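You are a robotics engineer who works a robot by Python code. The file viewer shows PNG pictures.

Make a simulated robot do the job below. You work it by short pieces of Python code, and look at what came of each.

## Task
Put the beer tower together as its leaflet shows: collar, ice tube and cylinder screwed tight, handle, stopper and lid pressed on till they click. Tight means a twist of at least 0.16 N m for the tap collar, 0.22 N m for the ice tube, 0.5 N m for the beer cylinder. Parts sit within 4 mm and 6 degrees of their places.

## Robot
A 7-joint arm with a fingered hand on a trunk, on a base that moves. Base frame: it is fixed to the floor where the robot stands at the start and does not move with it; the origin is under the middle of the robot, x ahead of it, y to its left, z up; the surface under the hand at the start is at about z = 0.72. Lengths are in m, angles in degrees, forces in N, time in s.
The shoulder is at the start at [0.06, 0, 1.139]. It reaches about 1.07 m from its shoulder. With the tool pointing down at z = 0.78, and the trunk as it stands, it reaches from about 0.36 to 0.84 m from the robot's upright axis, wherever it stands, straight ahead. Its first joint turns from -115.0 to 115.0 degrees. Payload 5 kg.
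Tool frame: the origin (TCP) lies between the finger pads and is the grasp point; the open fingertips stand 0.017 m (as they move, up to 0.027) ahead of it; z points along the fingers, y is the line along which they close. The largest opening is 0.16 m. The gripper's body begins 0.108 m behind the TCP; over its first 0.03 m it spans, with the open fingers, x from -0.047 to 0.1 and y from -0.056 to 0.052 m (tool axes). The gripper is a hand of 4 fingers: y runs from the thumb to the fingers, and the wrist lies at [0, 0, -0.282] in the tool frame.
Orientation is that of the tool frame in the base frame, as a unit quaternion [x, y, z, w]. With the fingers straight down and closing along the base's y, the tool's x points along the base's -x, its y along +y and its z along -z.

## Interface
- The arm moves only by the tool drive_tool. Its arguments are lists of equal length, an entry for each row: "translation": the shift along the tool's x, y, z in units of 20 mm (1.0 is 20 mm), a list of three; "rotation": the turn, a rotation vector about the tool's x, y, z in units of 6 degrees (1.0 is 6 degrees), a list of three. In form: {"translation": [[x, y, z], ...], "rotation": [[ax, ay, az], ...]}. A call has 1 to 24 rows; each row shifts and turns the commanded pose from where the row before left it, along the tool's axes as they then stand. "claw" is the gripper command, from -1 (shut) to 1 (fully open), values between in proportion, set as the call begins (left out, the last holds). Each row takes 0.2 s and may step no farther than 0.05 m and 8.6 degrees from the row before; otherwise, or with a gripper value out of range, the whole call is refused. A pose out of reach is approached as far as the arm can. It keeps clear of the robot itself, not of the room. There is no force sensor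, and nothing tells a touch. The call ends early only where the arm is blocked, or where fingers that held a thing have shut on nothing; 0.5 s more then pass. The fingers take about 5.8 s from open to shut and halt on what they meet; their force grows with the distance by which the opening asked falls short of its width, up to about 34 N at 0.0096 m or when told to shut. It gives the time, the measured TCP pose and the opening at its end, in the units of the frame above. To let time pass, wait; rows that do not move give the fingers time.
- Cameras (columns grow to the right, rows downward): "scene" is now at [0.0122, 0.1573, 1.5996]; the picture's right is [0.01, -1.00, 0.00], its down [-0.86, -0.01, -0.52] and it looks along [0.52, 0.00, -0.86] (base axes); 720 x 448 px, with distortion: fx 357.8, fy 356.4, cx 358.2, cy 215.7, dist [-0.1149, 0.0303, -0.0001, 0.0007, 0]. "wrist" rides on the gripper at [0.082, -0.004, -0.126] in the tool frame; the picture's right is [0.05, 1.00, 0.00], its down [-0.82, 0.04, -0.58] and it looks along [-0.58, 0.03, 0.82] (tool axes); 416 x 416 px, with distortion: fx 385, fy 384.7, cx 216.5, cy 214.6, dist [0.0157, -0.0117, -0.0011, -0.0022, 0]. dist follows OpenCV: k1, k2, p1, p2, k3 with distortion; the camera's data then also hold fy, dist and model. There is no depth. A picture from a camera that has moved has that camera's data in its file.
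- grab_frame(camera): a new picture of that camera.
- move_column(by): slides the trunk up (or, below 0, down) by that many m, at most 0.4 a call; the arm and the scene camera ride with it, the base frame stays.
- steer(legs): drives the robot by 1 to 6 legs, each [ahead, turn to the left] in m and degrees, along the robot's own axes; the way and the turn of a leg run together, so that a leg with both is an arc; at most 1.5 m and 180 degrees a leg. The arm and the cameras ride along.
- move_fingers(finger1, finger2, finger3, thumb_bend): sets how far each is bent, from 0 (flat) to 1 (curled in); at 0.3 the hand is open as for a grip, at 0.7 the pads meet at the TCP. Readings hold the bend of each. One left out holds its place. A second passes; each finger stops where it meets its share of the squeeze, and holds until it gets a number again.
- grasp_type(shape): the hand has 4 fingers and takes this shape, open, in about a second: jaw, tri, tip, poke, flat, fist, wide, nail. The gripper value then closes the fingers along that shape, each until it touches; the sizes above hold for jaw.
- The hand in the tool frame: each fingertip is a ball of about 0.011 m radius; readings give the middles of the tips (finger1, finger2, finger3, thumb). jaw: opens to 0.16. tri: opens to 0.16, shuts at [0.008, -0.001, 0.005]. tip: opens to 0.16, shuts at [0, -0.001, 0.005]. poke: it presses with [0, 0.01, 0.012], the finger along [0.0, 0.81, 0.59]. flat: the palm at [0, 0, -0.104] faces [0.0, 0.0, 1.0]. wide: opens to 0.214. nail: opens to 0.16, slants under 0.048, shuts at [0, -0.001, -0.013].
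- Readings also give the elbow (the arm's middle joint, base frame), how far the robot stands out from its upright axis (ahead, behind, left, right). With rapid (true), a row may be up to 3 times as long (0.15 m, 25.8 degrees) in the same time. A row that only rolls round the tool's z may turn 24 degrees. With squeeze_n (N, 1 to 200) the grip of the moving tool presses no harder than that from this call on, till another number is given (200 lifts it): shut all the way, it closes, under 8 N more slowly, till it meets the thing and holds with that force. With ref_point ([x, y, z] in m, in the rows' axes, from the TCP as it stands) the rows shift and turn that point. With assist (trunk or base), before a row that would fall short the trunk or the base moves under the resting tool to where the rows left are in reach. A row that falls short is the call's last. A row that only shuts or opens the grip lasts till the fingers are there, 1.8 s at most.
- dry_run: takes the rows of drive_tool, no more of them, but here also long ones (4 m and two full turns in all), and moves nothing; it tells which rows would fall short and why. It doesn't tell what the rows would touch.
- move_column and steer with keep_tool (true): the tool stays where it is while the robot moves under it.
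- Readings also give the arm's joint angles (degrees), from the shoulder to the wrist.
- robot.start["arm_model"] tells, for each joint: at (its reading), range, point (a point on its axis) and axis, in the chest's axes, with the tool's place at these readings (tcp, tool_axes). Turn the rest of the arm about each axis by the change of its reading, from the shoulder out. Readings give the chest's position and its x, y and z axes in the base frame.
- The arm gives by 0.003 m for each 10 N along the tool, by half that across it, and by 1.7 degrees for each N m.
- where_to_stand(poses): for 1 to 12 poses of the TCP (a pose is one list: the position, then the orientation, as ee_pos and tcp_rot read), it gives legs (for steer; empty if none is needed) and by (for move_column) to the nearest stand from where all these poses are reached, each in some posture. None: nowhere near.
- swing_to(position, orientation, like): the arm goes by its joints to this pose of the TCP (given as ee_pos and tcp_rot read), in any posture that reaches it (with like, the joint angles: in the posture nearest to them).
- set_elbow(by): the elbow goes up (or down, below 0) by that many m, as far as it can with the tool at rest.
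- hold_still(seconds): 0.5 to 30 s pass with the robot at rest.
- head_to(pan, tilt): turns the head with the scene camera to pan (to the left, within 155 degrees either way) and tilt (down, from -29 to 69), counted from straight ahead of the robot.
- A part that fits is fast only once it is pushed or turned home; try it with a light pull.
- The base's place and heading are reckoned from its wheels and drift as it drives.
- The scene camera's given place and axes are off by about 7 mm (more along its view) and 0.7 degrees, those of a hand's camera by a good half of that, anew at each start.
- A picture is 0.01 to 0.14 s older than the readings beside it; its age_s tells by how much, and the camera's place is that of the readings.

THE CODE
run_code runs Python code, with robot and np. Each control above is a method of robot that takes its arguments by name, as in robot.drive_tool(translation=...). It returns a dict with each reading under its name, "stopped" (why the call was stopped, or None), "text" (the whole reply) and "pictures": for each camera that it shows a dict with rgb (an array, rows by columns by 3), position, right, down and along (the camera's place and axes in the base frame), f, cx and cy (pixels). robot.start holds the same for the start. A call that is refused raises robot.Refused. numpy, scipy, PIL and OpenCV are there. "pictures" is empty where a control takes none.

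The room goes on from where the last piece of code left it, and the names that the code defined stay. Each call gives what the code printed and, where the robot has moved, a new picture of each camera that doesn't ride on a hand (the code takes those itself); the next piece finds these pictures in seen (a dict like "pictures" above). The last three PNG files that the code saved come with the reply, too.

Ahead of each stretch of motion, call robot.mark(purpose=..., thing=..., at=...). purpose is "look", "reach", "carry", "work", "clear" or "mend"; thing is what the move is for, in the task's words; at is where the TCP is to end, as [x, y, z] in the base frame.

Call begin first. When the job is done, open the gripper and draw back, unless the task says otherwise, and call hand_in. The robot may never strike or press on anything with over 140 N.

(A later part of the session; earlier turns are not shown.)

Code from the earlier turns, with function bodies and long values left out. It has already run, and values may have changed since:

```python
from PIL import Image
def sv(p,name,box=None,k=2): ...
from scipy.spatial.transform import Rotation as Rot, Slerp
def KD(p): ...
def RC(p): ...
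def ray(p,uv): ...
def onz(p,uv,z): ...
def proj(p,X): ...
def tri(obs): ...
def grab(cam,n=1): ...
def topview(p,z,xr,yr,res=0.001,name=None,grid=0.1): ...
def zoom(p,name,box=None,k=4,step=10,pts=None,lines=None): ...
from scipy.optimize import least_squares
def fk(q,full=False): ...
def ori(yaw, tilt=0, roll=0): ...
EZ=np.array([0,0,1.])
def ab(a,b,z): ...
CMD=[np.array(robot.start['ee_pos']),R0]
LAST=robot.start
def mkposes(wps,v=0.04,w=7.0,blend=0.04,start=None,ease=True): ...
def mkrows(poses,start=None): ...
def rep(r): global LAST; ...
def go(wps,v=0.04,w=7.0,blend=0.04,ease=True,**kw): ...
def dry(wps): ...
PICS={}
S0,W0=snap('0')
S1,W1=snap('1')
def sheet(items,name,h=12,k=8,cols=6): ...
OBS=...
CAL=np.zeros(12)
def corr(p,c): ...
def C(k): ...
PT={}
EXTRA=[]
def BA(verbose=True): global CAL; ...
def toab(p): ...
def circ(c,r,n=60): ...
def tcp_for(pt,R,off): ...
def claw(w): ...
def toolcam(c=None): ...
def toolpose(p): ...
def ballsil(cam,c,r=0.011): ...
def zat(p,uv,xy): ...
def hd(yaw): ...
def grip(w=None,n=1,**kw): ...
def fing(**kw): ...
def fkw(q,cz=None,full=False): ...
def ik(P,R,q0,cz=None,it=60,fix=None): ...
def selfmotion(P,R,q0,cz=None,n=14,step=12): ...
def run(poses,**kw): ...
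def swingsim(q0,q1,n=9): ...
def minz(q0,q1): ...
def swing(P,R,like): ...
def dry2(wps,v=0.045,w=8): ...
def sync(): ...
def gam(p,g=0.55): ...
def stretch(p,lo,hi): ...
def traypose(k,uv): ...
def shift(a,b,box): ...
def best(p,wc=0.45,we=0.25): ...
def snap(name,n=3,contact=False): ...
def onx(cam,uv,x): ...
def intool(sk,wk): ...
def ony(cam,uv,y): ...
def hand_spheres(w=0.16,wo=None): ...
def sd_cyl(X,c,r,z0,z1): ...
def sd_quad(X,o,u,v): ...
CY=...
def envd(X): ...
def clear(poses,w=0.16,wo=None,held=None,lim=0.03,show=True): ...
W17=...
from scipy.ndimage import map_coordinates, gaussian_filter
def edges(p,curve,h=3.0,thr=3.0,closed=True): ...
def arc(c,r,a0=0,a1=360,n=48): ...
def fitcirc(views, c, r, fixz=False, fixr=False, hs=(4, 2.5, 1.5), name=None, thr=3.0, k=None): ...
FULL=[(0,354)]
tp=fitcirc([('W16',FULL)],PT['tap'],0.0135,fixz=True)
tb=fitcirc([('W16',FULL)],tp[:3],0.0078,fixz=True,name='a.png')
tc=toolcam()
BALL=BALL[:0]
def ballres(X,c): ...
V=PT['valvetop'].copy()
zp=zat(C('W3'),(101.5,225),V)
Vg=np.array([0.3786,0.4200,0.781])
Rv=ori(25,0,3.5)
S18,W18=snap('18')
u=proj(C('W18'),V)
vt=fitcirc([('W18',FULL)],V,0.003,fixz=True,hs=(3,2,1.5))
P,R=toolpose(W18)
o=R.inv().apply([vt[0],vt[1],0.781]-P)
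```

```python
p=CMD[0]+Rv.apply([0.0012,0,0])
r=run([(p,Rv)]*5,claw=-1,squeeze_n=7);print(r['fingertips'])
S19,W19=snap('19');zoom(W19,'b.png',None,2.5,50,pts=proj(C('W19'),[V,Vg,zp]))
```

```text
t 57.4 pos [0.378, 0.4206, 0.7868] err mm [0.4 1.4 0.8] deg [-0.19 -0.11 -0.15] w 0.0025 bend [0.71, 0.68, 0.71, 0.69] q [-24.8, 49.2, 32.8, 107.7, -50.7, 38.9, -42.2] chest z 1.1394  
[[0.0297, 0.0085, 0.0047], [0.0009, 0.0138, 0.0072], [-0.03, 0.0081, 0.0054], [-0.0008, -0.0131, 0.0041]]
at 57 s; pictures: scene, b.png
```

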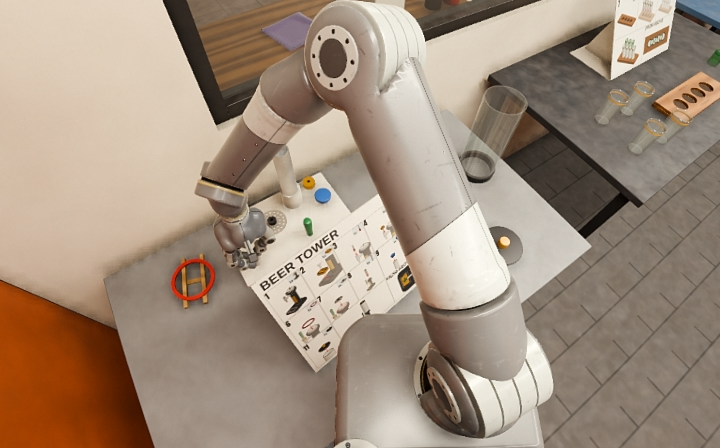

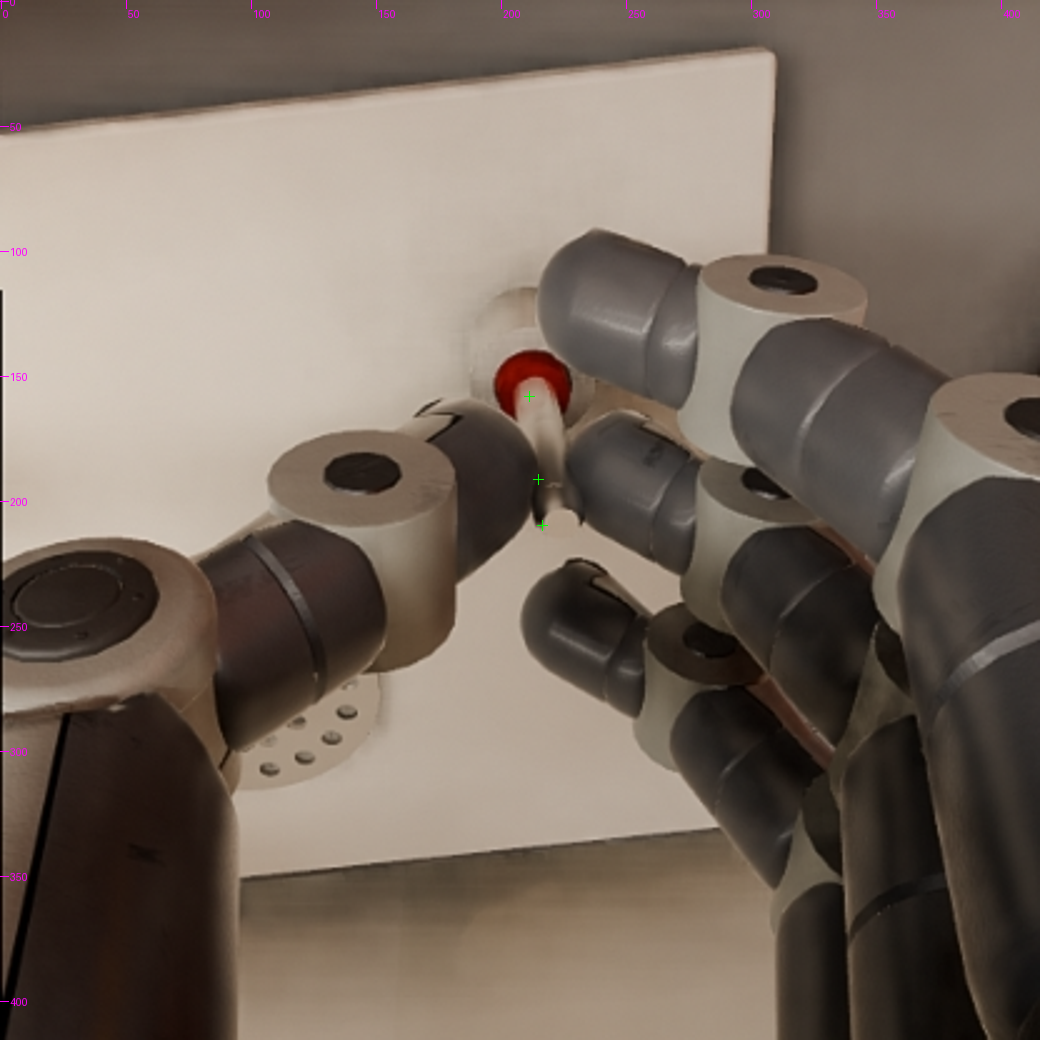

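```python
robot.mark(purpose='carry',thing='tap valve',at=[0.614,-0.054,0.985])
p=CMD[0]-0.002*hd(115)
go([(p+[0,0,0.004],Rv),(p+[0,0,0.06],Rv)],v=0.014,blend=0.002);print(LAST['fingertips'])
S20,W20=snap('20');zoom(W20,'a.png',(160,100,290,240),8);zoom(S20,'b.png',(200,190,290,290),10)
```

```text
t 59.2 pos [0.3787, 0.4171, 0.8457] err mm [ 0.2 -0.3 -0.3] deg [-0.16 -0.22 -0.16] w 0.0026 bend [0.71, 0.68, 0.71, 0.69] q [-20.3, 43.3, 38.5, 108.9, -48.8, 45.5, -46.7] chest z 1.1395  
[[0.0297, 0.0085, 0.0047], [0.0009, 0.0138, 0.0072], [-0.03, 0.0081, 0.0054], [-0.0008, -0.0131, 0.0041]]
at 59 s; pictures: scene, a.png, b.png
```

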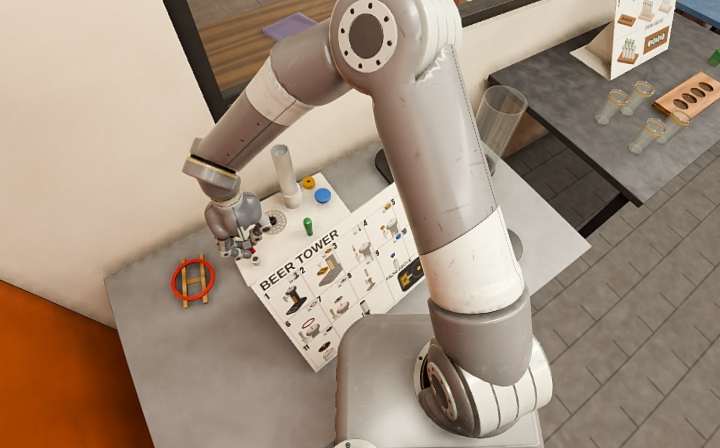

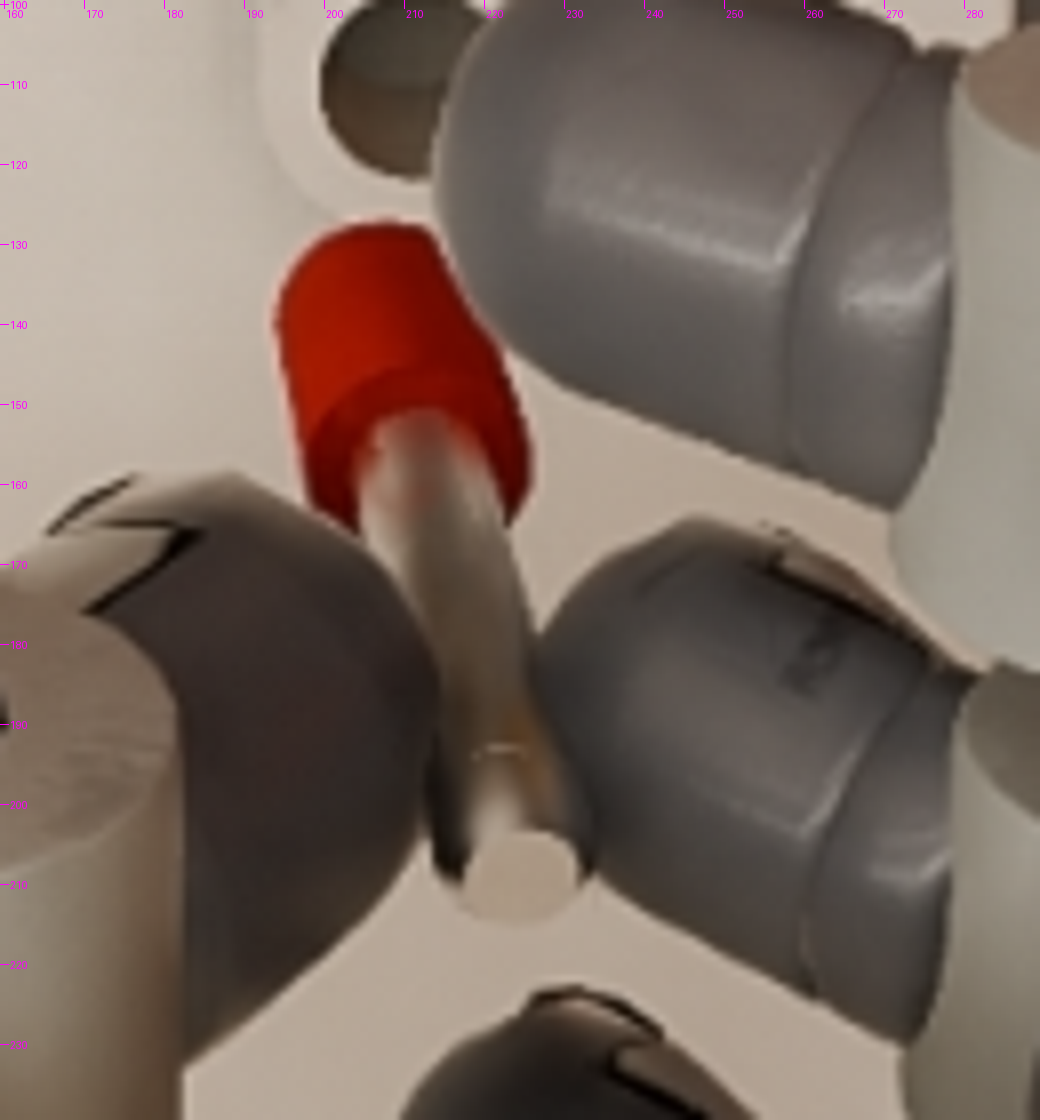

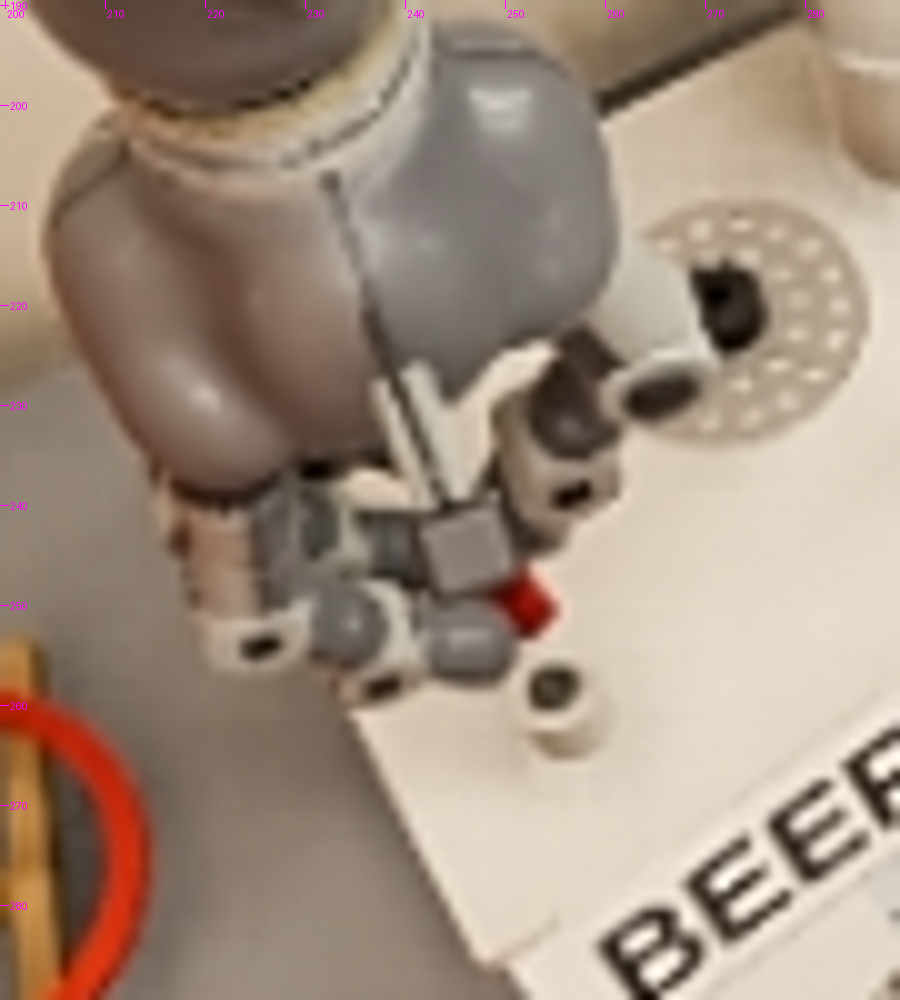

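```python
def axcirc(c,ax,r,a0=0,a1=360,n=48,toward=(1,0,0)):
    ax=np.array(ax,float);ax/=np.linalg.norm(ax);u=np.array(toward,float);u=u-ax*(u@ax);u/=np.linalg.norm(u);v=np.cross(ax,u);t=np.radians(np.linspace(a0,a1,n))[:,None]
    return np.array(c)+r*(u*np.cos(t)+v*np.sin(t))
def heldfit(img,model,x0,sig,hs=(4,2.5,1.5),name=None,thr=3.0,k=7):
    # model: (s along the axis, r, arcs); x=(point xyz, slope dx/dz, slope dy/dz), tool frame
    tc=toolcam();x=np.array(x0,float);x0=x.copy()
    def cv(x,s,r,a0,a1,n): ax=np.r_[x[3:5],1];ax=ax/np.linalg.norm(ax);return proj(tc,axcirc(x[:3]+s*ax,ax,r,a0,a1,n))
    for h in hs:
        E=[np.concatenate([edges(img,cv(x,s,r,a0,a1,max(6,int((a1-a0)/5))),h,thr) for a0,a1 in arcs]) for s,r,arcs in model]
        def f(x,parts=False):
            R=[]
            for (s,r,_),e in zip(model,E):
                cc=cv(x,s,r,0,360,721);j=np.linalg.norm(e[:,None]-cc[None,:-1],axis=2).argmin(1);t=cc[j+1]-cc[j];t/=np.linalg.norm(t,axis=1,keepdims=True);d=e-cc[j];R.append(d[:,0]*t[:,1]-d[:,1]*t[:,0])
            if parts:return R
            R=np.concatenate(R);return np.r_[np.sign(R)*np.sqrt(np.log1p((R/.5)**2))*.5,(x-x0)/np.array(sig)]
        x=least_squares(f,x,x_scale=[.001]*3+[.02]*2).x
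    ax=np.r_[x[3:5],1];ax/=np.linalg.norm(ax);print('held',x[:3],'lean',np.degrees(np.arctan(x[3:5])),[(len(r),round(float(np.median(r)),2),round(float(np.median(abs(r))),2)) for r in f(x,True) if len(r)])
    if name:
        L=[cv(x,s,r,0,360,60) for s,r,_ in model];cc=np.concatenate(L);lo=np.maximum(cc.min(0)-15,0);hi=np.minimum(cc.max(0)+15,416);zoom(img,name,(lo[0],lo[1],hi[0],hi[1]),min(k,1000/max(hi-lo)),20,lines=L)
    return x[:3],ax
VM=[(0,.0029,[(-120,120)]),(.0425,.0066,[(-110,110)]),(.0665,.0066,[(-85,20)])]
vo,va=heldfit(W20,VM,[0.0003,0.0028,-0.0082,0,-0.11],[.002,.002,.0005,.05,.05],name='b.png')
def level(yaw,ax):
    # hand orientation at this yaw that makes the held axis (tool frame) point straight down
    R=ori(yaw);a=R.apply(ax);v=np.cross(a,[0,0,-1]);return Rot.from_rotvec(v/(np.linalg.norm(v)+1e-12)*np.arccos(np.clip(-a[2],-1,1)))*R
TAP=PT['tap'].copy();Rt=level(8,va);vb=vo+0.0665*va
Pt=tcp_for(TAP+[0,0,0.014],Rt,vb);print(Pt)
wps=[([0.39,0.41,1.0],level(25,va)),([0.44,0.35,1.08],level(22,va)),([0.59,0.08,1.08],level(12,va)),(Pt+[0,0,0.05],Rt),(Pt,Rt)]
clear(mkposes(wps,0.035,6,0.035),0.003,held=[np.r_[vb,.007]])
if dry2(wps):
    go(wps,0.035,6,0.035);print(LAST['fingertips'])
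    S21,W21=snap('21'); zoom(W21,'a.png',(130,40,310,240),5,10,lines=[proj(C('W21'),arc(TAP,r)) for r in(.0074,.0131)])
```

```text
held [-0.0001  0.0034 -0.0082] lean [-1.2349 -7.221 ] [(40, -0.04, 0.17), (19, 0.31, 0.49), (21, -0.03, 0.08)]
[ 0.6141 -0.0562  1.0272]
clear: {'valve': (-2, 0, [-2, -5, 58]), 'tap': (6, 23, [-2, -5, 58])}
17 rows: every row is in reach
fingertips at the last pose, as now bent (base frame): [[0.583, -0.052, 1.024], [0.612, -0.042, 1.022], [0.642, -0.044, 1.022], [0.615, -0.069, 1.021]]
t 64.4 pos [0.6131, -0.0548, 1.0273] err mm [-1.   1.4  0.1] deg [0.1  0.11 0.05] w 0.0022 bend [0.71, 0.68, 0.71, 0.7] q [39.2, 32.8, 41.5, 92.5, -37.2, 77.0, -114.8] chest z 1.1393  
[[0.0297, 0.0085, 0.0047], [0.0009, 0.0138, 0.0072], [-0.03, 0.0081, 0.0054], [-0.0008, -0.0131, 0.0041]]
at 64 s; pictures: scene, b.png, a.png
```

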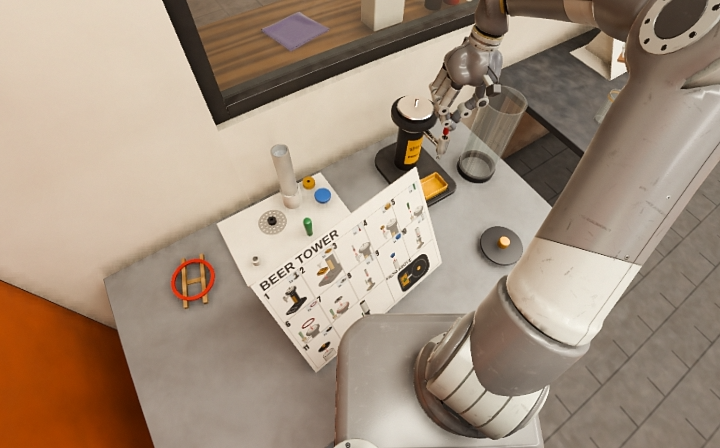

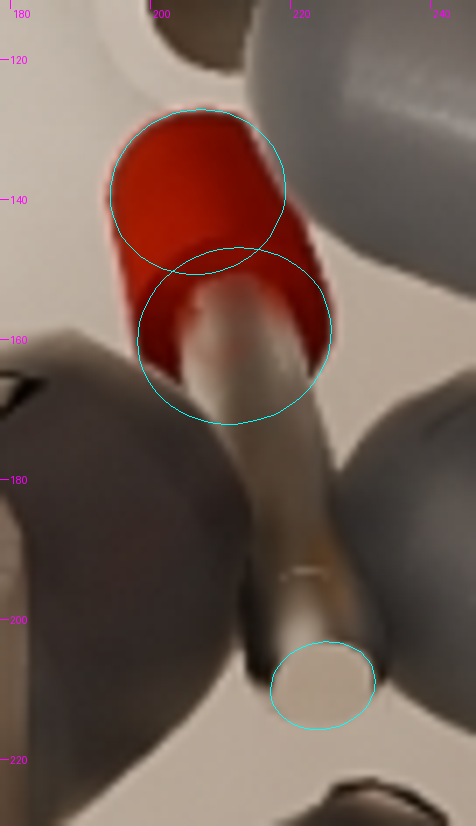

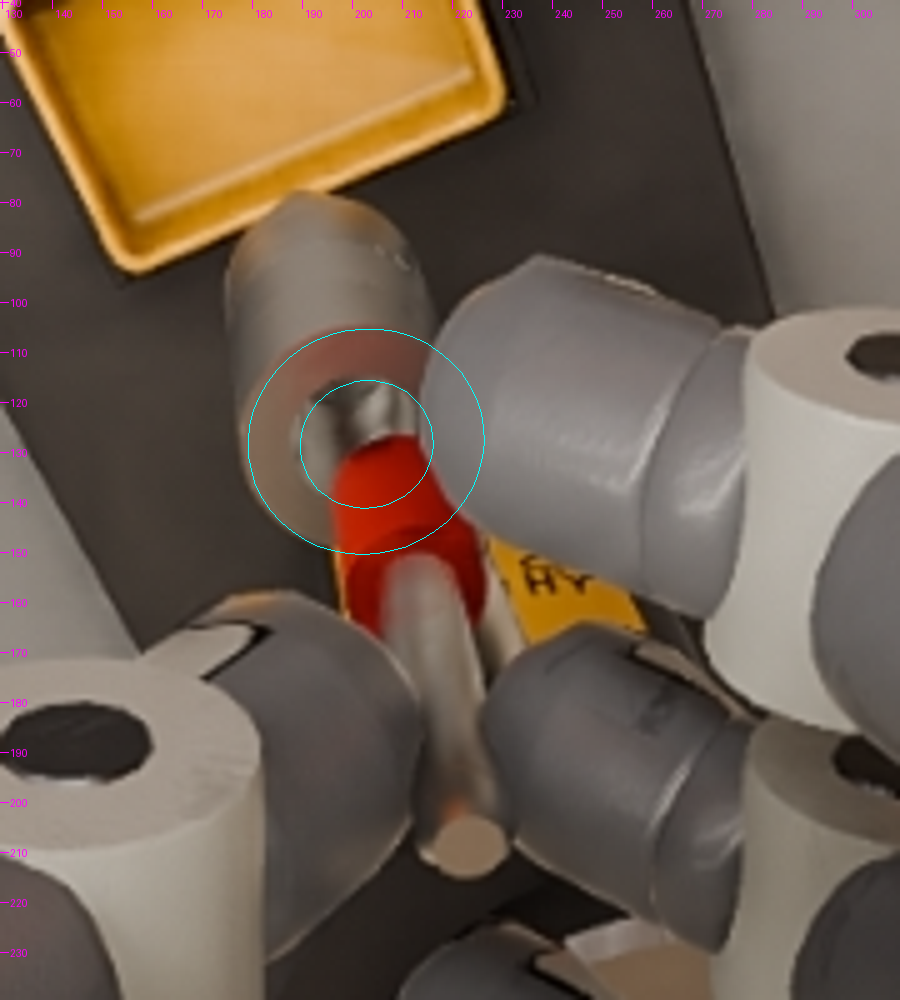

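```python
CY.pop('valve',None)
h=fitcirc([('W20',[(0,150),(330,360)])],[0.3784,0.4198,0.748],0.0075,fixz=True,hs=(3,2,1.5))
h2=fitcirc([('W20',[(-150,10)])],[0.3784,0.4198,0.748],0.0075,fixz=True,hs=(3,2,1.5))
zoom(W20,'b.png',(185,80,235,175),10,10,lines=[proj(C('W20'),arc([h2[0],h2[1],z],h2[3])) for z in(.748,.728)])
tb=fitcirc([('W21',[(-110,30)])],TAP,0.0074,fixz=True,fixr=True);tp=fitcirc([('W21',[(-150,20)])],TAP,0.0131,fixz=True,fixr=True)
VM=[(0,.0029,[(0,354)]),(.0425,.0066,[(-100,40)]),(.0665,.0066,[(-85,15)])]
vo,va=heldfit(W21,VM,[0.0003,0.0028,-0.0082,0,-0.10],[.002,.002,.0005,.05,.05],name='a.png',k=9)
zoom(gam(W21),'c.png',(170,95,240,180),12,10,lines=[proj(C('W21'),arc(x[:3],x[3])) for x in(tb,tp)])
```

```text
circle [0.3784 0.4202 0.748  0.0074] n [31] med 0.07
circle [0.3787 0.4203 0.748  0.0076] n [11] med 0.09
circle [ 0.6137 -0.0551  0.9553  0.0074] n [20] med 0.19
circle [ 0.6138 -0.0541  0.9553  0.0131] n [15] med 0.38
held [ 0.0001  0.0028 -0.0082] lean [ 0.1195 -5.6183] [(64, -0.03, 0.14), (18, 0.04, 0.11), (5, -0.23, 0.23)]
at 64 s; pictures: b.png, a.png, c.png
```

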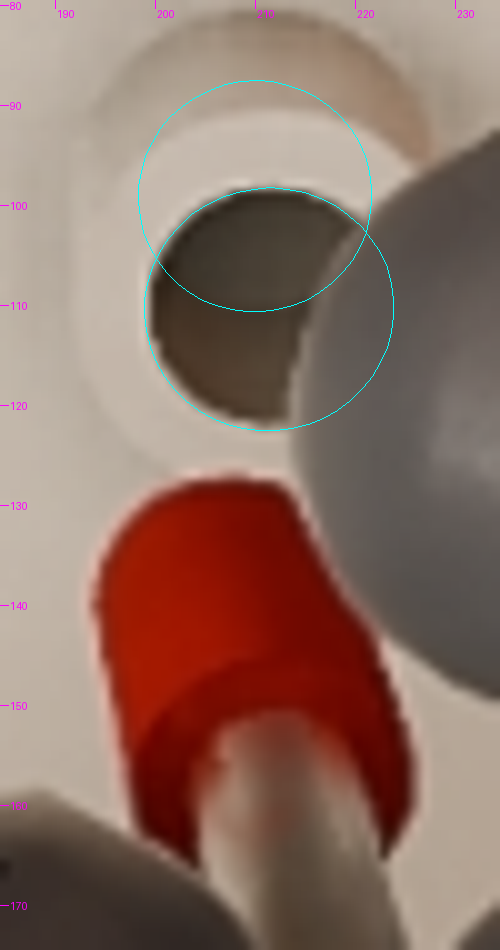

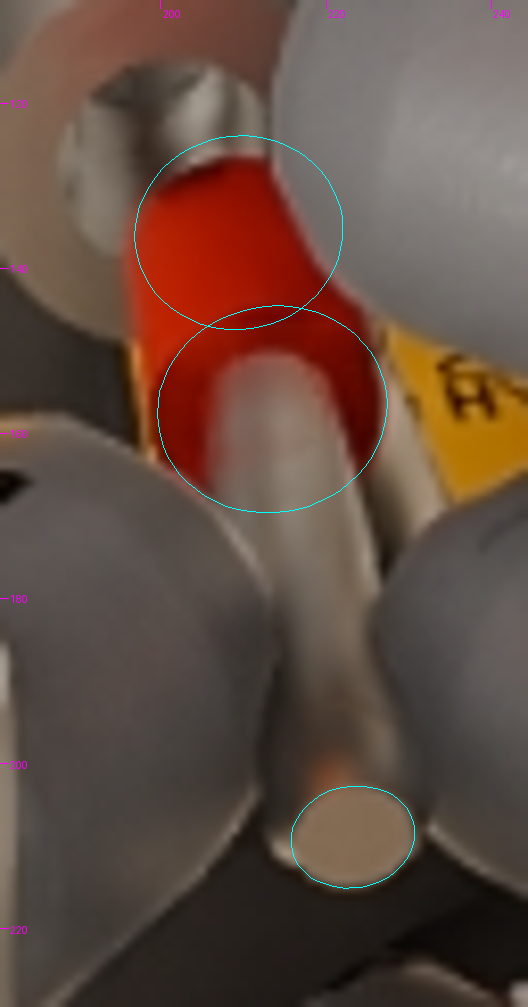

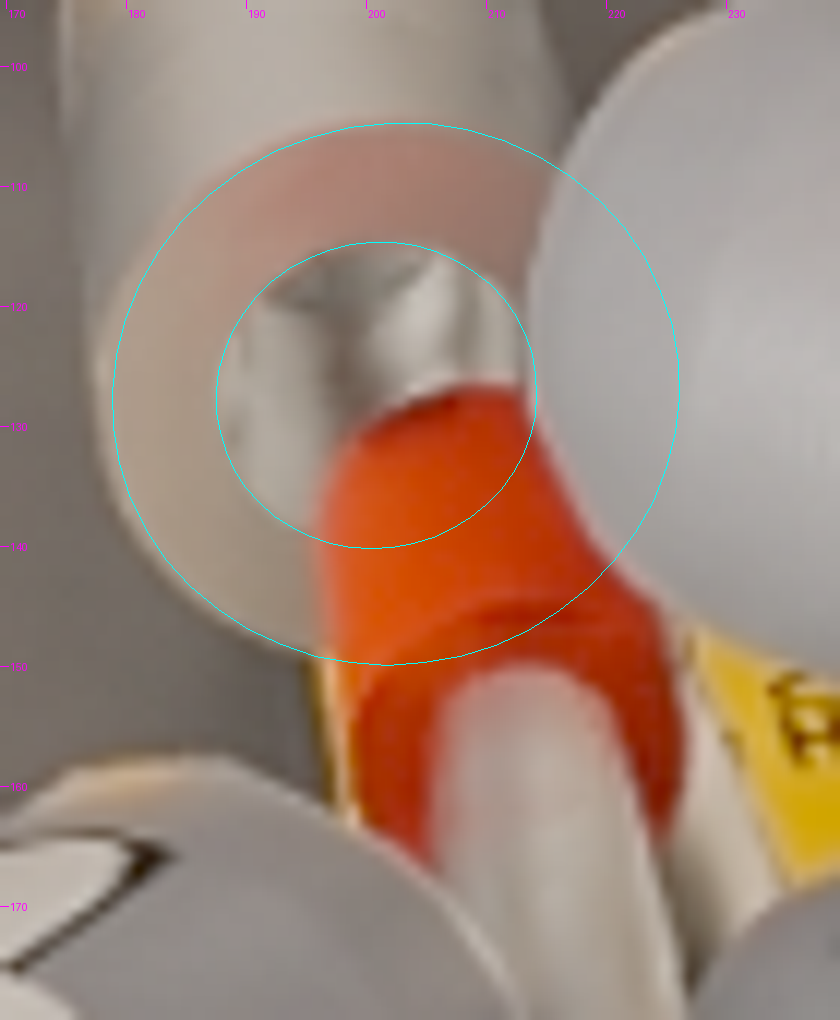

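```python
def aim(k,target,R,off):
    # commanded TCP so that tool point off lands on target, both as measured in picture k
    P,Rm=toolpose(PICS[k]);c=PICS[k]['cmd'];dR=Rm*c[1].inv()
    return np.array(target)-(dR*R).apply(off)-(P-c[0])
va=np.array([0,-np.tan(np.radians(5.8)),1]);va/=np.linalg.norm(va);vb=vo+0.0665*va;Rt=level(8,va)
T21=np.array([0.6137,-0.0550,0.9553]);P0=aim('W21',T21,Rt,vb);print(P0,CMD[0])
go([(P0+[0,0,0.005],Rt),(P0-[0,0,0.012],Rt)],v=0.005,blend=0.002)
S22,W22=snap('22'); zoom(gam(W22,.8),'a.png',(130,60,310,240),5,10,lines=[proj(C('W22'),arc(TAP,r)) for r in(.0074,.0131)])
```

```text
[ 0.614  -0.0577  1.0135] [ 0.6141 -0.0562  1.0272]
t 66.2 pos [0.6156, -0.0575, 1.0016] err mm [1.6 0.2 0.1] deg [-0.04 -0.18  0.03] w 0.0022 bend [0.71, 0.68, 0.71, 0.7] q [38.9, 33.3, 40.7, 95.7, -37.3, 70.6, -111.4] chest z 1.1393
at 66 s; pictures: scene, a.png
```

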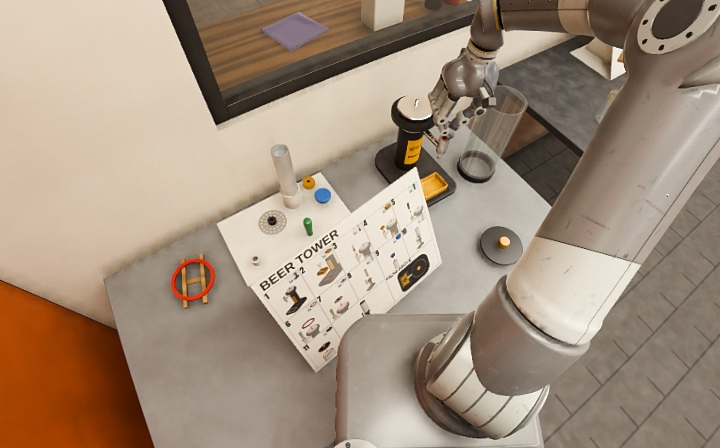

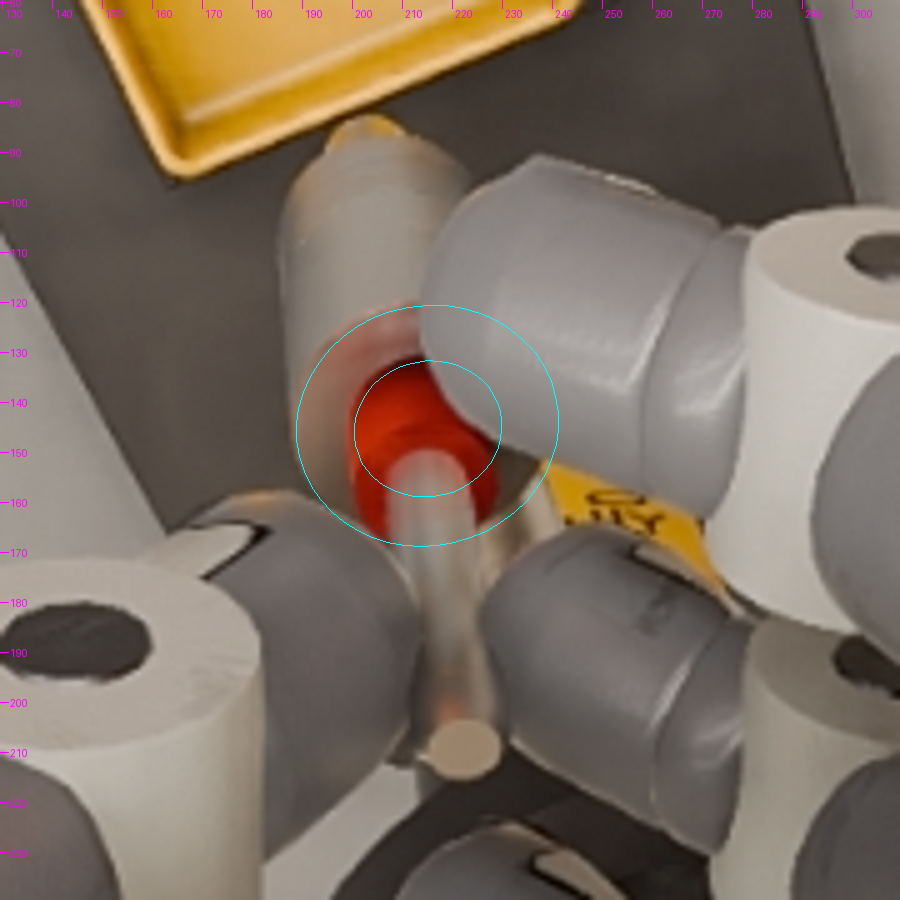

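```python
print('seam',zat(C('W12'),(288.5,270.3),TAP))
go([(P0-[0,0,0.026]+[0,-0.0005,0],Rt)],v=0.006)
S23,W23=snap('23')
robot.mark(purpose='clear',thing='tap valve',at=[0.60,-0.05,1.045])
grip(0.03)
S24,W24=snap('24')
go([([0.608,-0.054,1.045],ori(8))],v=0.025,claw=claw(0.055))
S25,W25=snap('25');zoom(gam(W23,.8),'b.png',(130,60,310,240),4,20);zoom(gam(W24,.8),'c.png',(130,60,310,240),4,20); zoom(gam(W25,.8),'a.png',(130,40,310,220),5,10,lines=[proj(C('W25'),arc(TAP,r)) for r in(.0074,.0131)])
```

```text
seam [ 0.6143 -0.0542  0.9243]
t 67.5 pos [0.6137, -0.0567, 0.9865] err mm [-0.3  1.5 -1. ] deg [-0.04 -0.18  0.03] w 0.0021 bend [0.71, 0.68, 0.71, 0.7] q [38.6, 34.2, 40.2, 96.6, -37.3, 68.6, -110.3] chest z 1.1393  
t 68.8 pos [0.6138, -0.0568, 0.9867] err mm [-0.2  1.4 -0.8] deg [-0.04 -0.18  0.03] w 0.0295 bend [0.63, 0.62, 0.63, 0.63] q [38.6, 34.2, 40.2, 96.6, -37.3, 68.6, -110.3] chest z 1.1393  
  tips [[0.0296, 0.0253, 0.0058], [-0.0001, 0.026, 0.0067], [-0.0303, 0.025, 0.0058], [0.0, -0.0265, 0.0036]]
t 70.3 pos [0.6086, -0.054, 1.0442] err mm [ 0.6  0.  -0.8] deg [-0.1  -0.24  0.02] w 0.0548 bend [0.56, 0.56, 0.56, 0.56] q [36.0, 27.4, 39.8, 96.0, -40.3, 74.6, -109.5] chest z 1.1393
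at 70 s; pictures: scene, b.png, c.png, a.png
```

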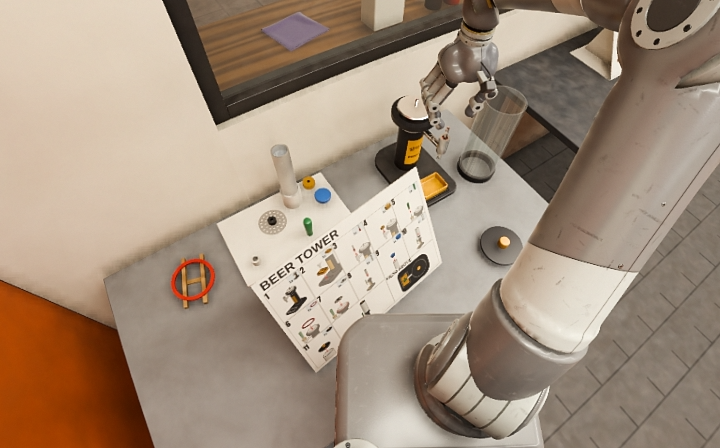

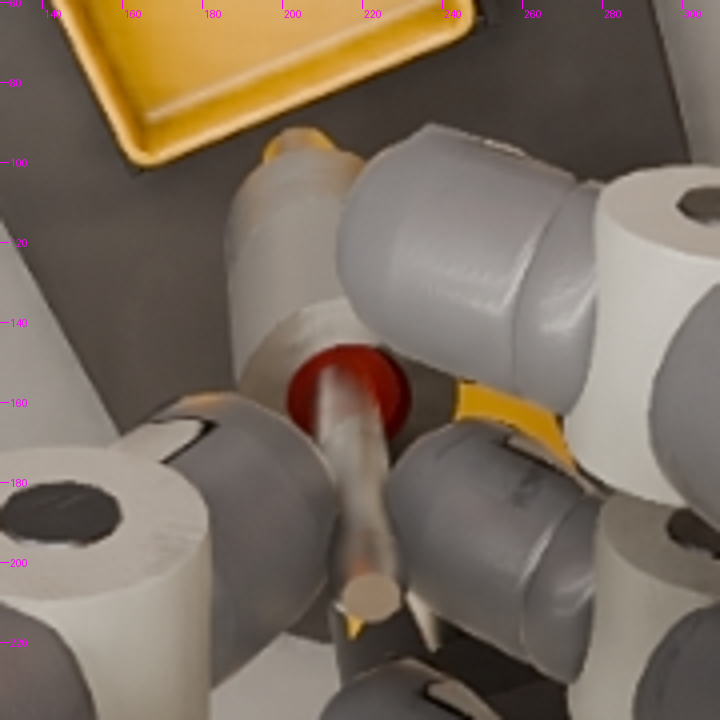

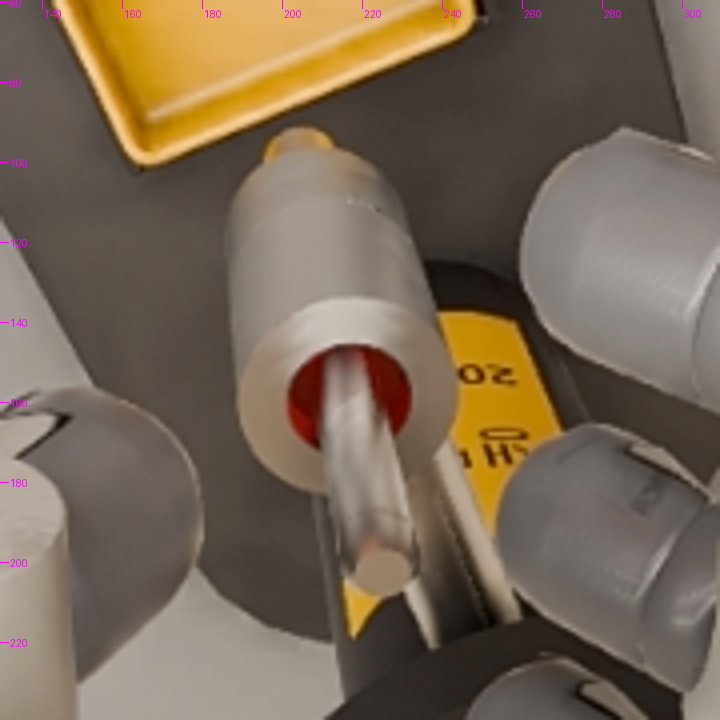

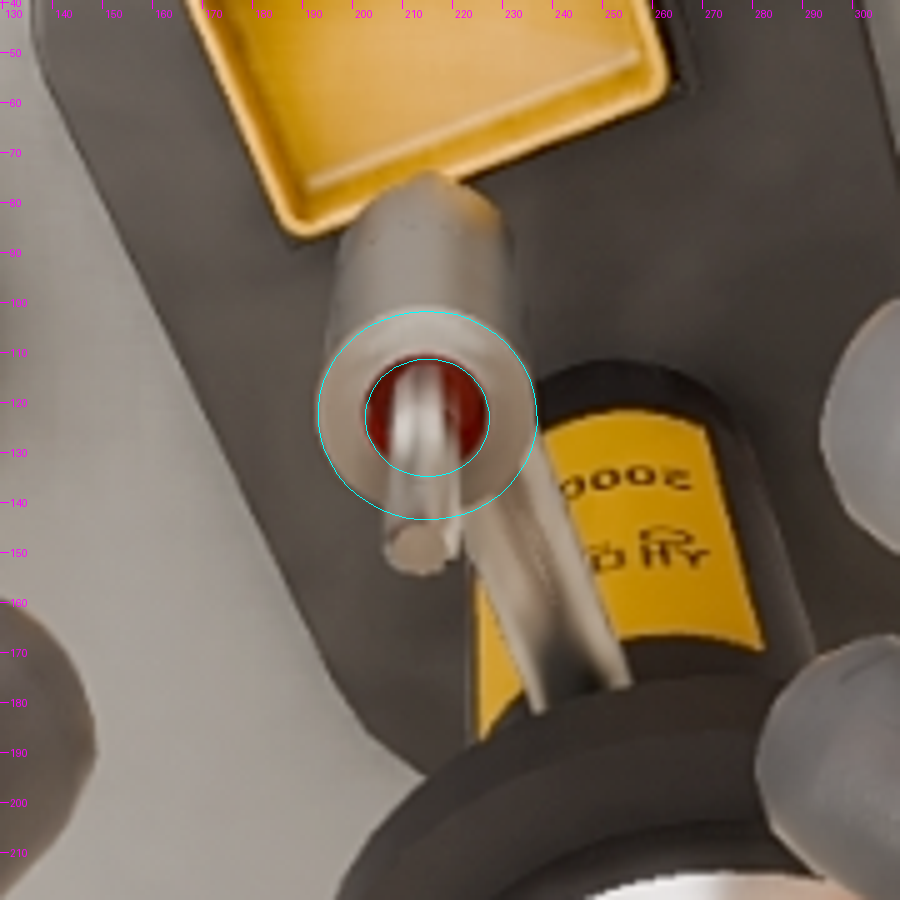

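```python
st=fitcirc([('W24',FULL),('W25',FULL)],tri([(C('W24'),(225.3,202)),(C('W25'),(213,149))])[0],0.003,hs=(2,1.5))
for k in('W24','W25'):
    a=fitcirc([(k,[(-140,140)])],TAP,0.0074,fixz=True,hs=(3,2,1.5));OBS['tap'][k]=tuple(proj(C(k),a[:3]));b=fitcirc([(k,FULL)],onz(C(k),proj(C(k),st[:3]),0.9905),0.003,fixz=True,hs=(2,1.5));print(k,b[:2]-a[:2])
co=fitcirc([('W0',[(90,270)]),('W1',[(90,270)])],PT['collar'],0.017,fixz=True,name='a.png')
so=fitcirc([('W0',[(100,260)]),('W1',[(90,270)])],PT['stopper'],0.024,name='b.png')
tu=fitcirc([('W1',[(90,270)])],[0.5755,0.3452,0.9437],0.02,fixz=True,name='c.png')
CY['stopper']=(so[:2],so[3],.72,so[2]);CY['tube']=(tu[:2],tu[3],.72,.945);CY['stem']=(TAP[:2],.004,.9,.991)
cc=CY.pop('collar');res=[]
for yaw in range(-180,180,10):
    for tx in(0,4,8,12,16):
        for dirn in ([0] if tx==0 else range(-150,-20,15)):
            R=Rot.from_rotvec(np.radians(tx)*np.cross(EZ,hd(dirn)))*ori(yaw);P=tcp_for([co[0],co[1],0.740],R,[0,0,0.005])
            m=clear([(P,R)],0.044,show=False);m.pop('table');k=min(m,key=m.get);res.append((tx,round(m[k]*1000,1),yaw,dirn,k))
for tx in(0,4,8,12,16): print(sorted([r for r in res if r[0]==tx],reverse=True)[:8])
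```

```text
circle [ 0.6136 -0.0548  0.992   0.0029] n [54, 49] med 0.26
circle [ 0.6141 -0.0544  0.9553  0.0074] n [45] med 0.06
circle [ 0.6147 -0.0544  0.9905  0.0029] n [56] med 0.15
W24 [ 0.0006 -0.0001]
circle [ 0.6136 -0.0543  0.9553  0.0074] n [42] med 0.08
circle [ 0.6141 -0.0544  0.9905  0.0029] n [45] med 0.12
W25 [ 0.0005 -0.0001]
circle [0.6307 0.3015 0.7449 0.0177] n [28, 29] med 0.25
circle [0.5797 0.2564 0.7504 0.0234] n [23, 30] med 0.15
circle [0.5768 0.3451 0.9437 0.0223] n [30] med 0.08
[(0, np.float64(-14.6), -60, 0, 'wall'), (0, np.float64(-14.8), 0, 0, 'holder'), (0, np.float64(-16.5), 160, 0, 'tube'), (0, np.float64(-16.5), -10, 0, 'wall'), (0, np.float64(-17.7), 110, 0, 'wall'), (0, np.float64(-17.7), 100, 0, 'holder'), (0, np.float64(-17.7), -100, 0, 'wall'), (0, np.float64(-18.3), -70, 0, 'wall')]
[(4, np.float64(-12.8), -10, -120, 'wall'), (4, np.float64(-13.2), -10, -135, 'tube'), (4, np.float64(-13.4), -10, -105, 'wall'), (4, np.float64(-13.5), -100, -150, 'wall'), (4, np.float64(-13.6), -100, -135, 'wall'), (4, np.float64(-13.7), 160, -60, 'stopper'), (4, np.float64(-13.7), 160, -75, 'stopper'), (4, np.float64(-13.7), 160, -90, 'stopper')]
[(8, np.float64(-9.3), -100, -135, 'wall'), (8, np.float64(-9.9), -10, -120, 'tube'), (8, np.float64(-10.1), -10, -105, 'wall'), (8, np.float64(-10.1), -100, -120, 'wall'), (8, np.float64(-11.2), -90, -150, 'wall'), (8, np.float64(-11.4), -80, -150, 'wall'), (8, np.float64(-11.4), -90, -135, 'wall'), (8, np.float64(-11.4), -100, -105, 'wall')]
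[(12, np.float64(-5.1), -100, -135, 'wall'), (12, np.float64(-6.0), -100, -120, 'wall'), (12, np.float64(-6.8), -90, -135, 'wall'), (12, np.float64(-7.4), -20, -120, 'wall'), (12, np.float64(-7.7), -10, -105, 'holder'), (12, np.float64(-7.9), -90, -150, 'tube'), (12, np.float64(-8.1), -90, -120, 'wall'), (12, np.float64(-8.1), -100, -105, 'wall')]
[(16, np.float64(-3.3), -100, -135, 'tube'), (16, np.float64(-3.9), -100, -120, 'wall'), (16, np.float64(-4.6), -20, -120, 'wall'), (16, np.float64(-5.2), -100, -105, 'wall'), (16, np.float64(-5.6), -110, -90, 'holder'), (16, np.float64(-5.9), -20, -105, 'wall'), (16, np.float64(-6.4), -100, -150, 'tube'), (16, np.float64(-6.5), -170, -120, 'stopper')]
at 70 s; pictures: a.png, b.png, c.png
```

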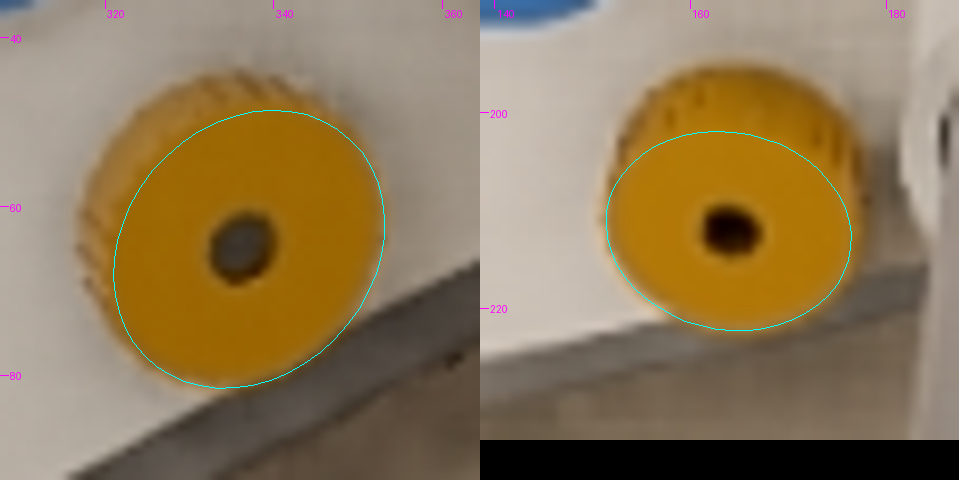

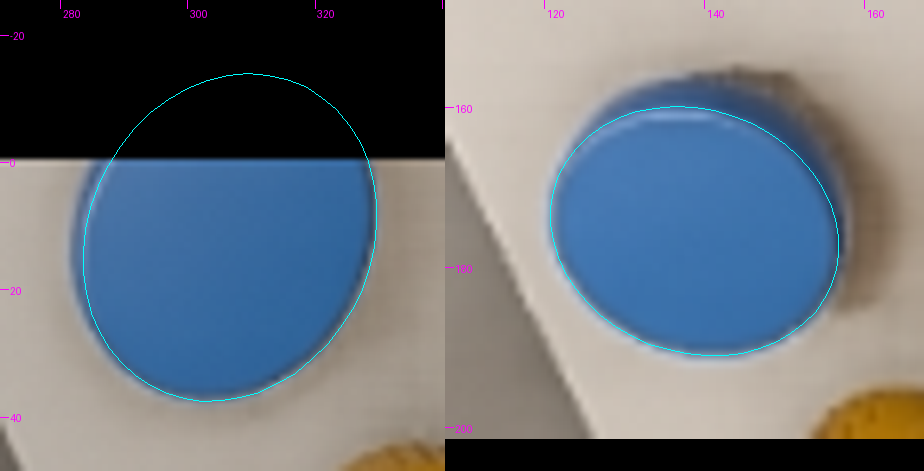

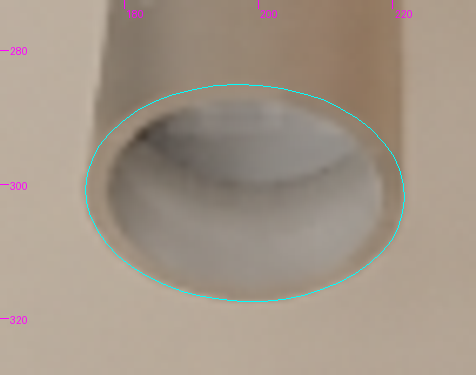

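```python
def prof(k,u,v0,v1):
    g=PICS[k]['rgb'][v0:v1,u-2:u+3].astype(float).mean((1,2));print(k,u,v0,np.round(g).astype(int))
prof('W0',250,305,325);prof('W0',150,340,360);prof('W11',200,298,312);prof('W12',200,376,388);prof('W1',280,390,402);prof('W10',200,276,290)
def az(k,uv):
    p=C(k);d=ray(p,uv)[0];o=p['position'];return k,[np.round(toab(o+d*(z-o[2])/d[2]),3).tolist() for z in(0.995,1.0,1.005)]
zoom(stretch(W0,120,200),'a.png',(50,250,416,416),3,20);zoom(stretch(W1,120,200),'b.png',(100,370,416,416),4,20)
```

```text
W0 250 305 [154 155 155 155 154 155 155 155 154 154 154 154 154 155 155 155 155 155 155 155]
W0 150 340 [164 164 164 164 164 164 164 163 164 164 165 164 164 164 165 165 165 164 165 164]
W11 200 298 [177 177 177 177 179 176 178 188  66  17  23  23  24  25]
W12 200 376 [167 167 167 167 174 125  39  25  29  30  30  30]
W1 280 390 [163 163 163 163 163 163 162 157 157 156 155 154]
W10 200 276 [179 179 179 173 172 176 136  32  23  28  29  30  30  31]
at 70 s; pictures: a.png, b.png
```

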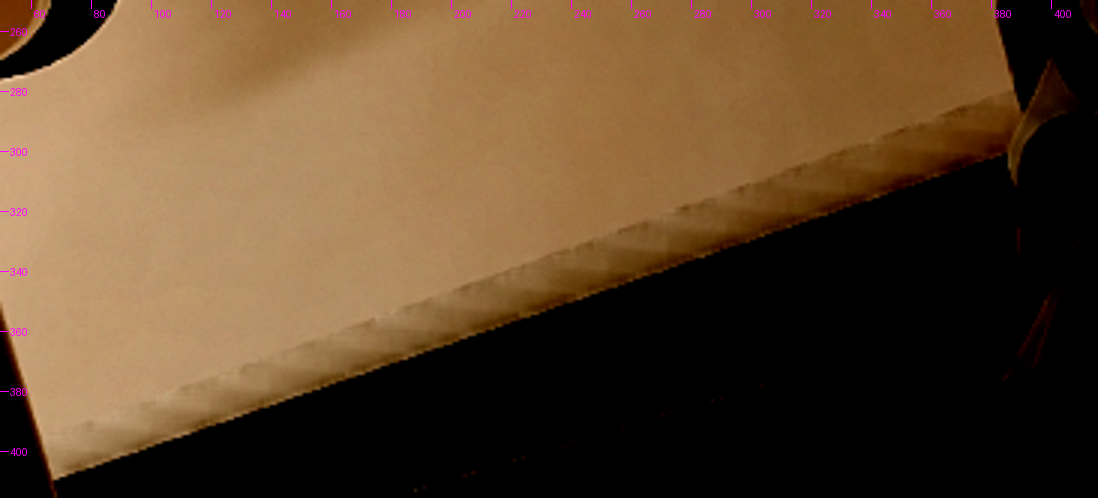

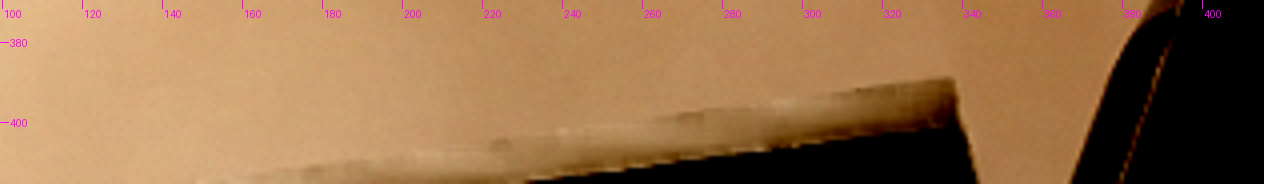

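```python
for k,uv in[('W0',(100,384)),('W0',(250,328.5)),('W0',(380,281.5)),('W1',(280,396.5)),('W12',(200,381.2))]:print(az(k,uv))
def finger_chain(x,b):
    k=[0.02,0.3,0.49,0.71,0.85,1.0]
    f=lambda v:float(np.interp(b,k,v))
    return [(x,f([.125,.091,.053,.008,-.008,-.012]),f([-.015,.006,.006,.006,-.012,-.035])),(x,f([.115,.092,.067,.028,.015,.005]),f([-.036,-.02,-.016,-.01,-.013,-.018])),(x,f([.083,.078,.068,.046,.04,.032]),f([-.065,-.06,-.057,-.048,-.047,-.046])),(x,.034,-.108)]
def hand_spheres(w=0.16,wo=None):
    S=[];b=0.7-w*2.5;bo=(b,b) if wo is None else wo
    def chain(pts,rs):
        for (a,b,ra,rb) in zip(pts[:-1],pts[1:],rs[:-1],rs[1:]):
            for t in(0,.33,.66): S.append(np.r_[np.array(a)*(1-t)+np.array(b)*t,ra*(1-t)+rb*t])
    for x,bb in((.03,bo[0]),(0,b),(-.03,bo[1])): chain(finger_chain(x,bb),[.011,.0125,.014,.014])
    ty=w/2+.013;k=[.0137,.052,.093]
    chain([(0,-ty,.004),(0,-np.interp(ty,k,[.024,.056,.09]),-.017),(0,-np.interp(ty,k,[.051,.07,.079]),np.interp(ty,k,[-.046,-.056,-.058])),(0,-.036,-.108)],[.013,.015,.017,.016])
    for x in(-.025,0,.025):
        for y in(-.033,0,.03):
            for z in(-.124,-.145): S.append([x*(0.8 if y<0 else 1),y,z,.023])
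    S+=[[.085,-.004,-.133,.019],[.06,0,-.145,.012],[-.058,0,-.137,.018],[0,0,-.19,.035],[0,0,-.23,.045],[0,0,-.28,.065]]
    return np.array(S)
CY['holder']=(tu[:2],.028,.72,.785);res=[]
for yaw in range(-180,180,5):
    for tx in(-35,-30,-25,-20,20,25,30,35):
        for ro in(-4,0,2,5):
            R=ori(yaw,tx,ro);P=tcp_for([co[0],co[1],0.742],R,[0,0,0.005])
            m=clear([(P,R)],0.046,(0.66,0.95) if tx<0 else (0.95,0.66),show=False);m.pop('table');k=min(m,key=m.get);res.append((tx,round(float(m[k])*1000,1),yaw,ro,k))
for tx in(-35,-30,-25,-20,20,25,30,35): print(sorted([r for r in res if r[0]==tx],reverse=True)[:6])
```

```text
('W0', [[0.76, -0.412, 0.995], [0.754, -0.406, 1.0], [0.748, -0.399, 1.005]])
('W0', [[0.758, -0.256, 0.995], [0.752, -0.254, 1.0], [0.746, -0.251, 1.005]])
('W0', [[0.758, -0.151, 0.995], [0.752, -0.151, 1.0], [0.746, -0.151, 1.005]])
('W1', [[0.762, 0.027, 0.995], [0.753, 0.028, 1.0], [0.744, 0.029, 1.005]])
('W12', [[0.598, -0.454, 0.995], [0.736, -0.476, 1.0], [0.874, -0.497, 1.005]])
[(-35, 2.1, -95, -4, 'stopper'), (-35, 1.6, -95, 0, 'stopper'), (-35, 1.3, -95, 2, 'stopper'), (-35, 1.1, -100, -4, 'stopper'), (-35, -0.0, -90, -4, 'stopper'), (-35, -0.3, -95, 5, 'stopper')]
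[(-30, 3.3, -95, 0, 'stopper'), (-30, 2.2, -95, 2, 'stopper'), (-30, 2.2, -100, -4, 'holder'), (-30, 2.1, -95, -4, 'wall'), (-30, 0.8, -90, 0, 'stopper'), (-30, 0.5, -95, 5, 'stopper')]
[(-25, 3.2, -95, 2, 'holder'), (-25, 2.8, -95, 0, 'wall'), (-25, 2.3, -95, 5, 'stopper'), (-25, 2.1, -90, 2, 'stopper'), (-25, 1.6, -90, 5, 'stopper'), (-25, 1.6, -100, -4, 'wall')]
[(-20, 1.3, -95, 2, 'wall'), (-20, 0.9, -100, 0, 'holder'), (-20, 0.6, -95, 5, 'tube'), (-20, 0.5, -100, 2, 'holder'), (-20, -0.3, -100, 5, 'holder'), (-20, -0.6, -90, 2, 'wall')]
[(20, -7.8, 105, -4, 'holder'), (20, -9.2, 100, 2, 'wall'), (20, -9.4, 110, -4, 'wall'), (20, -9.6, 100, 0, 'holder'), (20, -10.2, 95, 5, 'holder'), (20, -10.6, 105, 0, 'wall')]
[(25, -6.9, 105, -4, 'stopper'), (25, -7.4, 100, 2, 'wall'), (25, -7.4, 100, 0, 'holder'), (25, -7.9, 95, 5, 'holder'), (25, -8.2, 110, -4, 'wall'), (25, -8.7, 100, -4, 'holder')]
[(30, -5.1, 100, 0, 'holder'), (30, -5.4, 95, 5, 'holder'), (30, -5.8, 100, 2, 'wall'), (30, -6.5, 100, -4, 'holder'), (30, -6.7, 95, 2, 'holder'), (30, -7.4, 90, 5, 'holder')]
[(35, -2.8, 95, 5, 'holder'), (35, -4.2, 100, 2, 'stopper'), (35, -4.2, 95, 2, 'holder'), (35, -5.0, 90, 5, 'holder'), (35, -5.1, 95, 0, 'holder'), (35, -5.3, 100, 0, 'stopper')]
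at 70 s; pictures: none, as the robot has not moved
```

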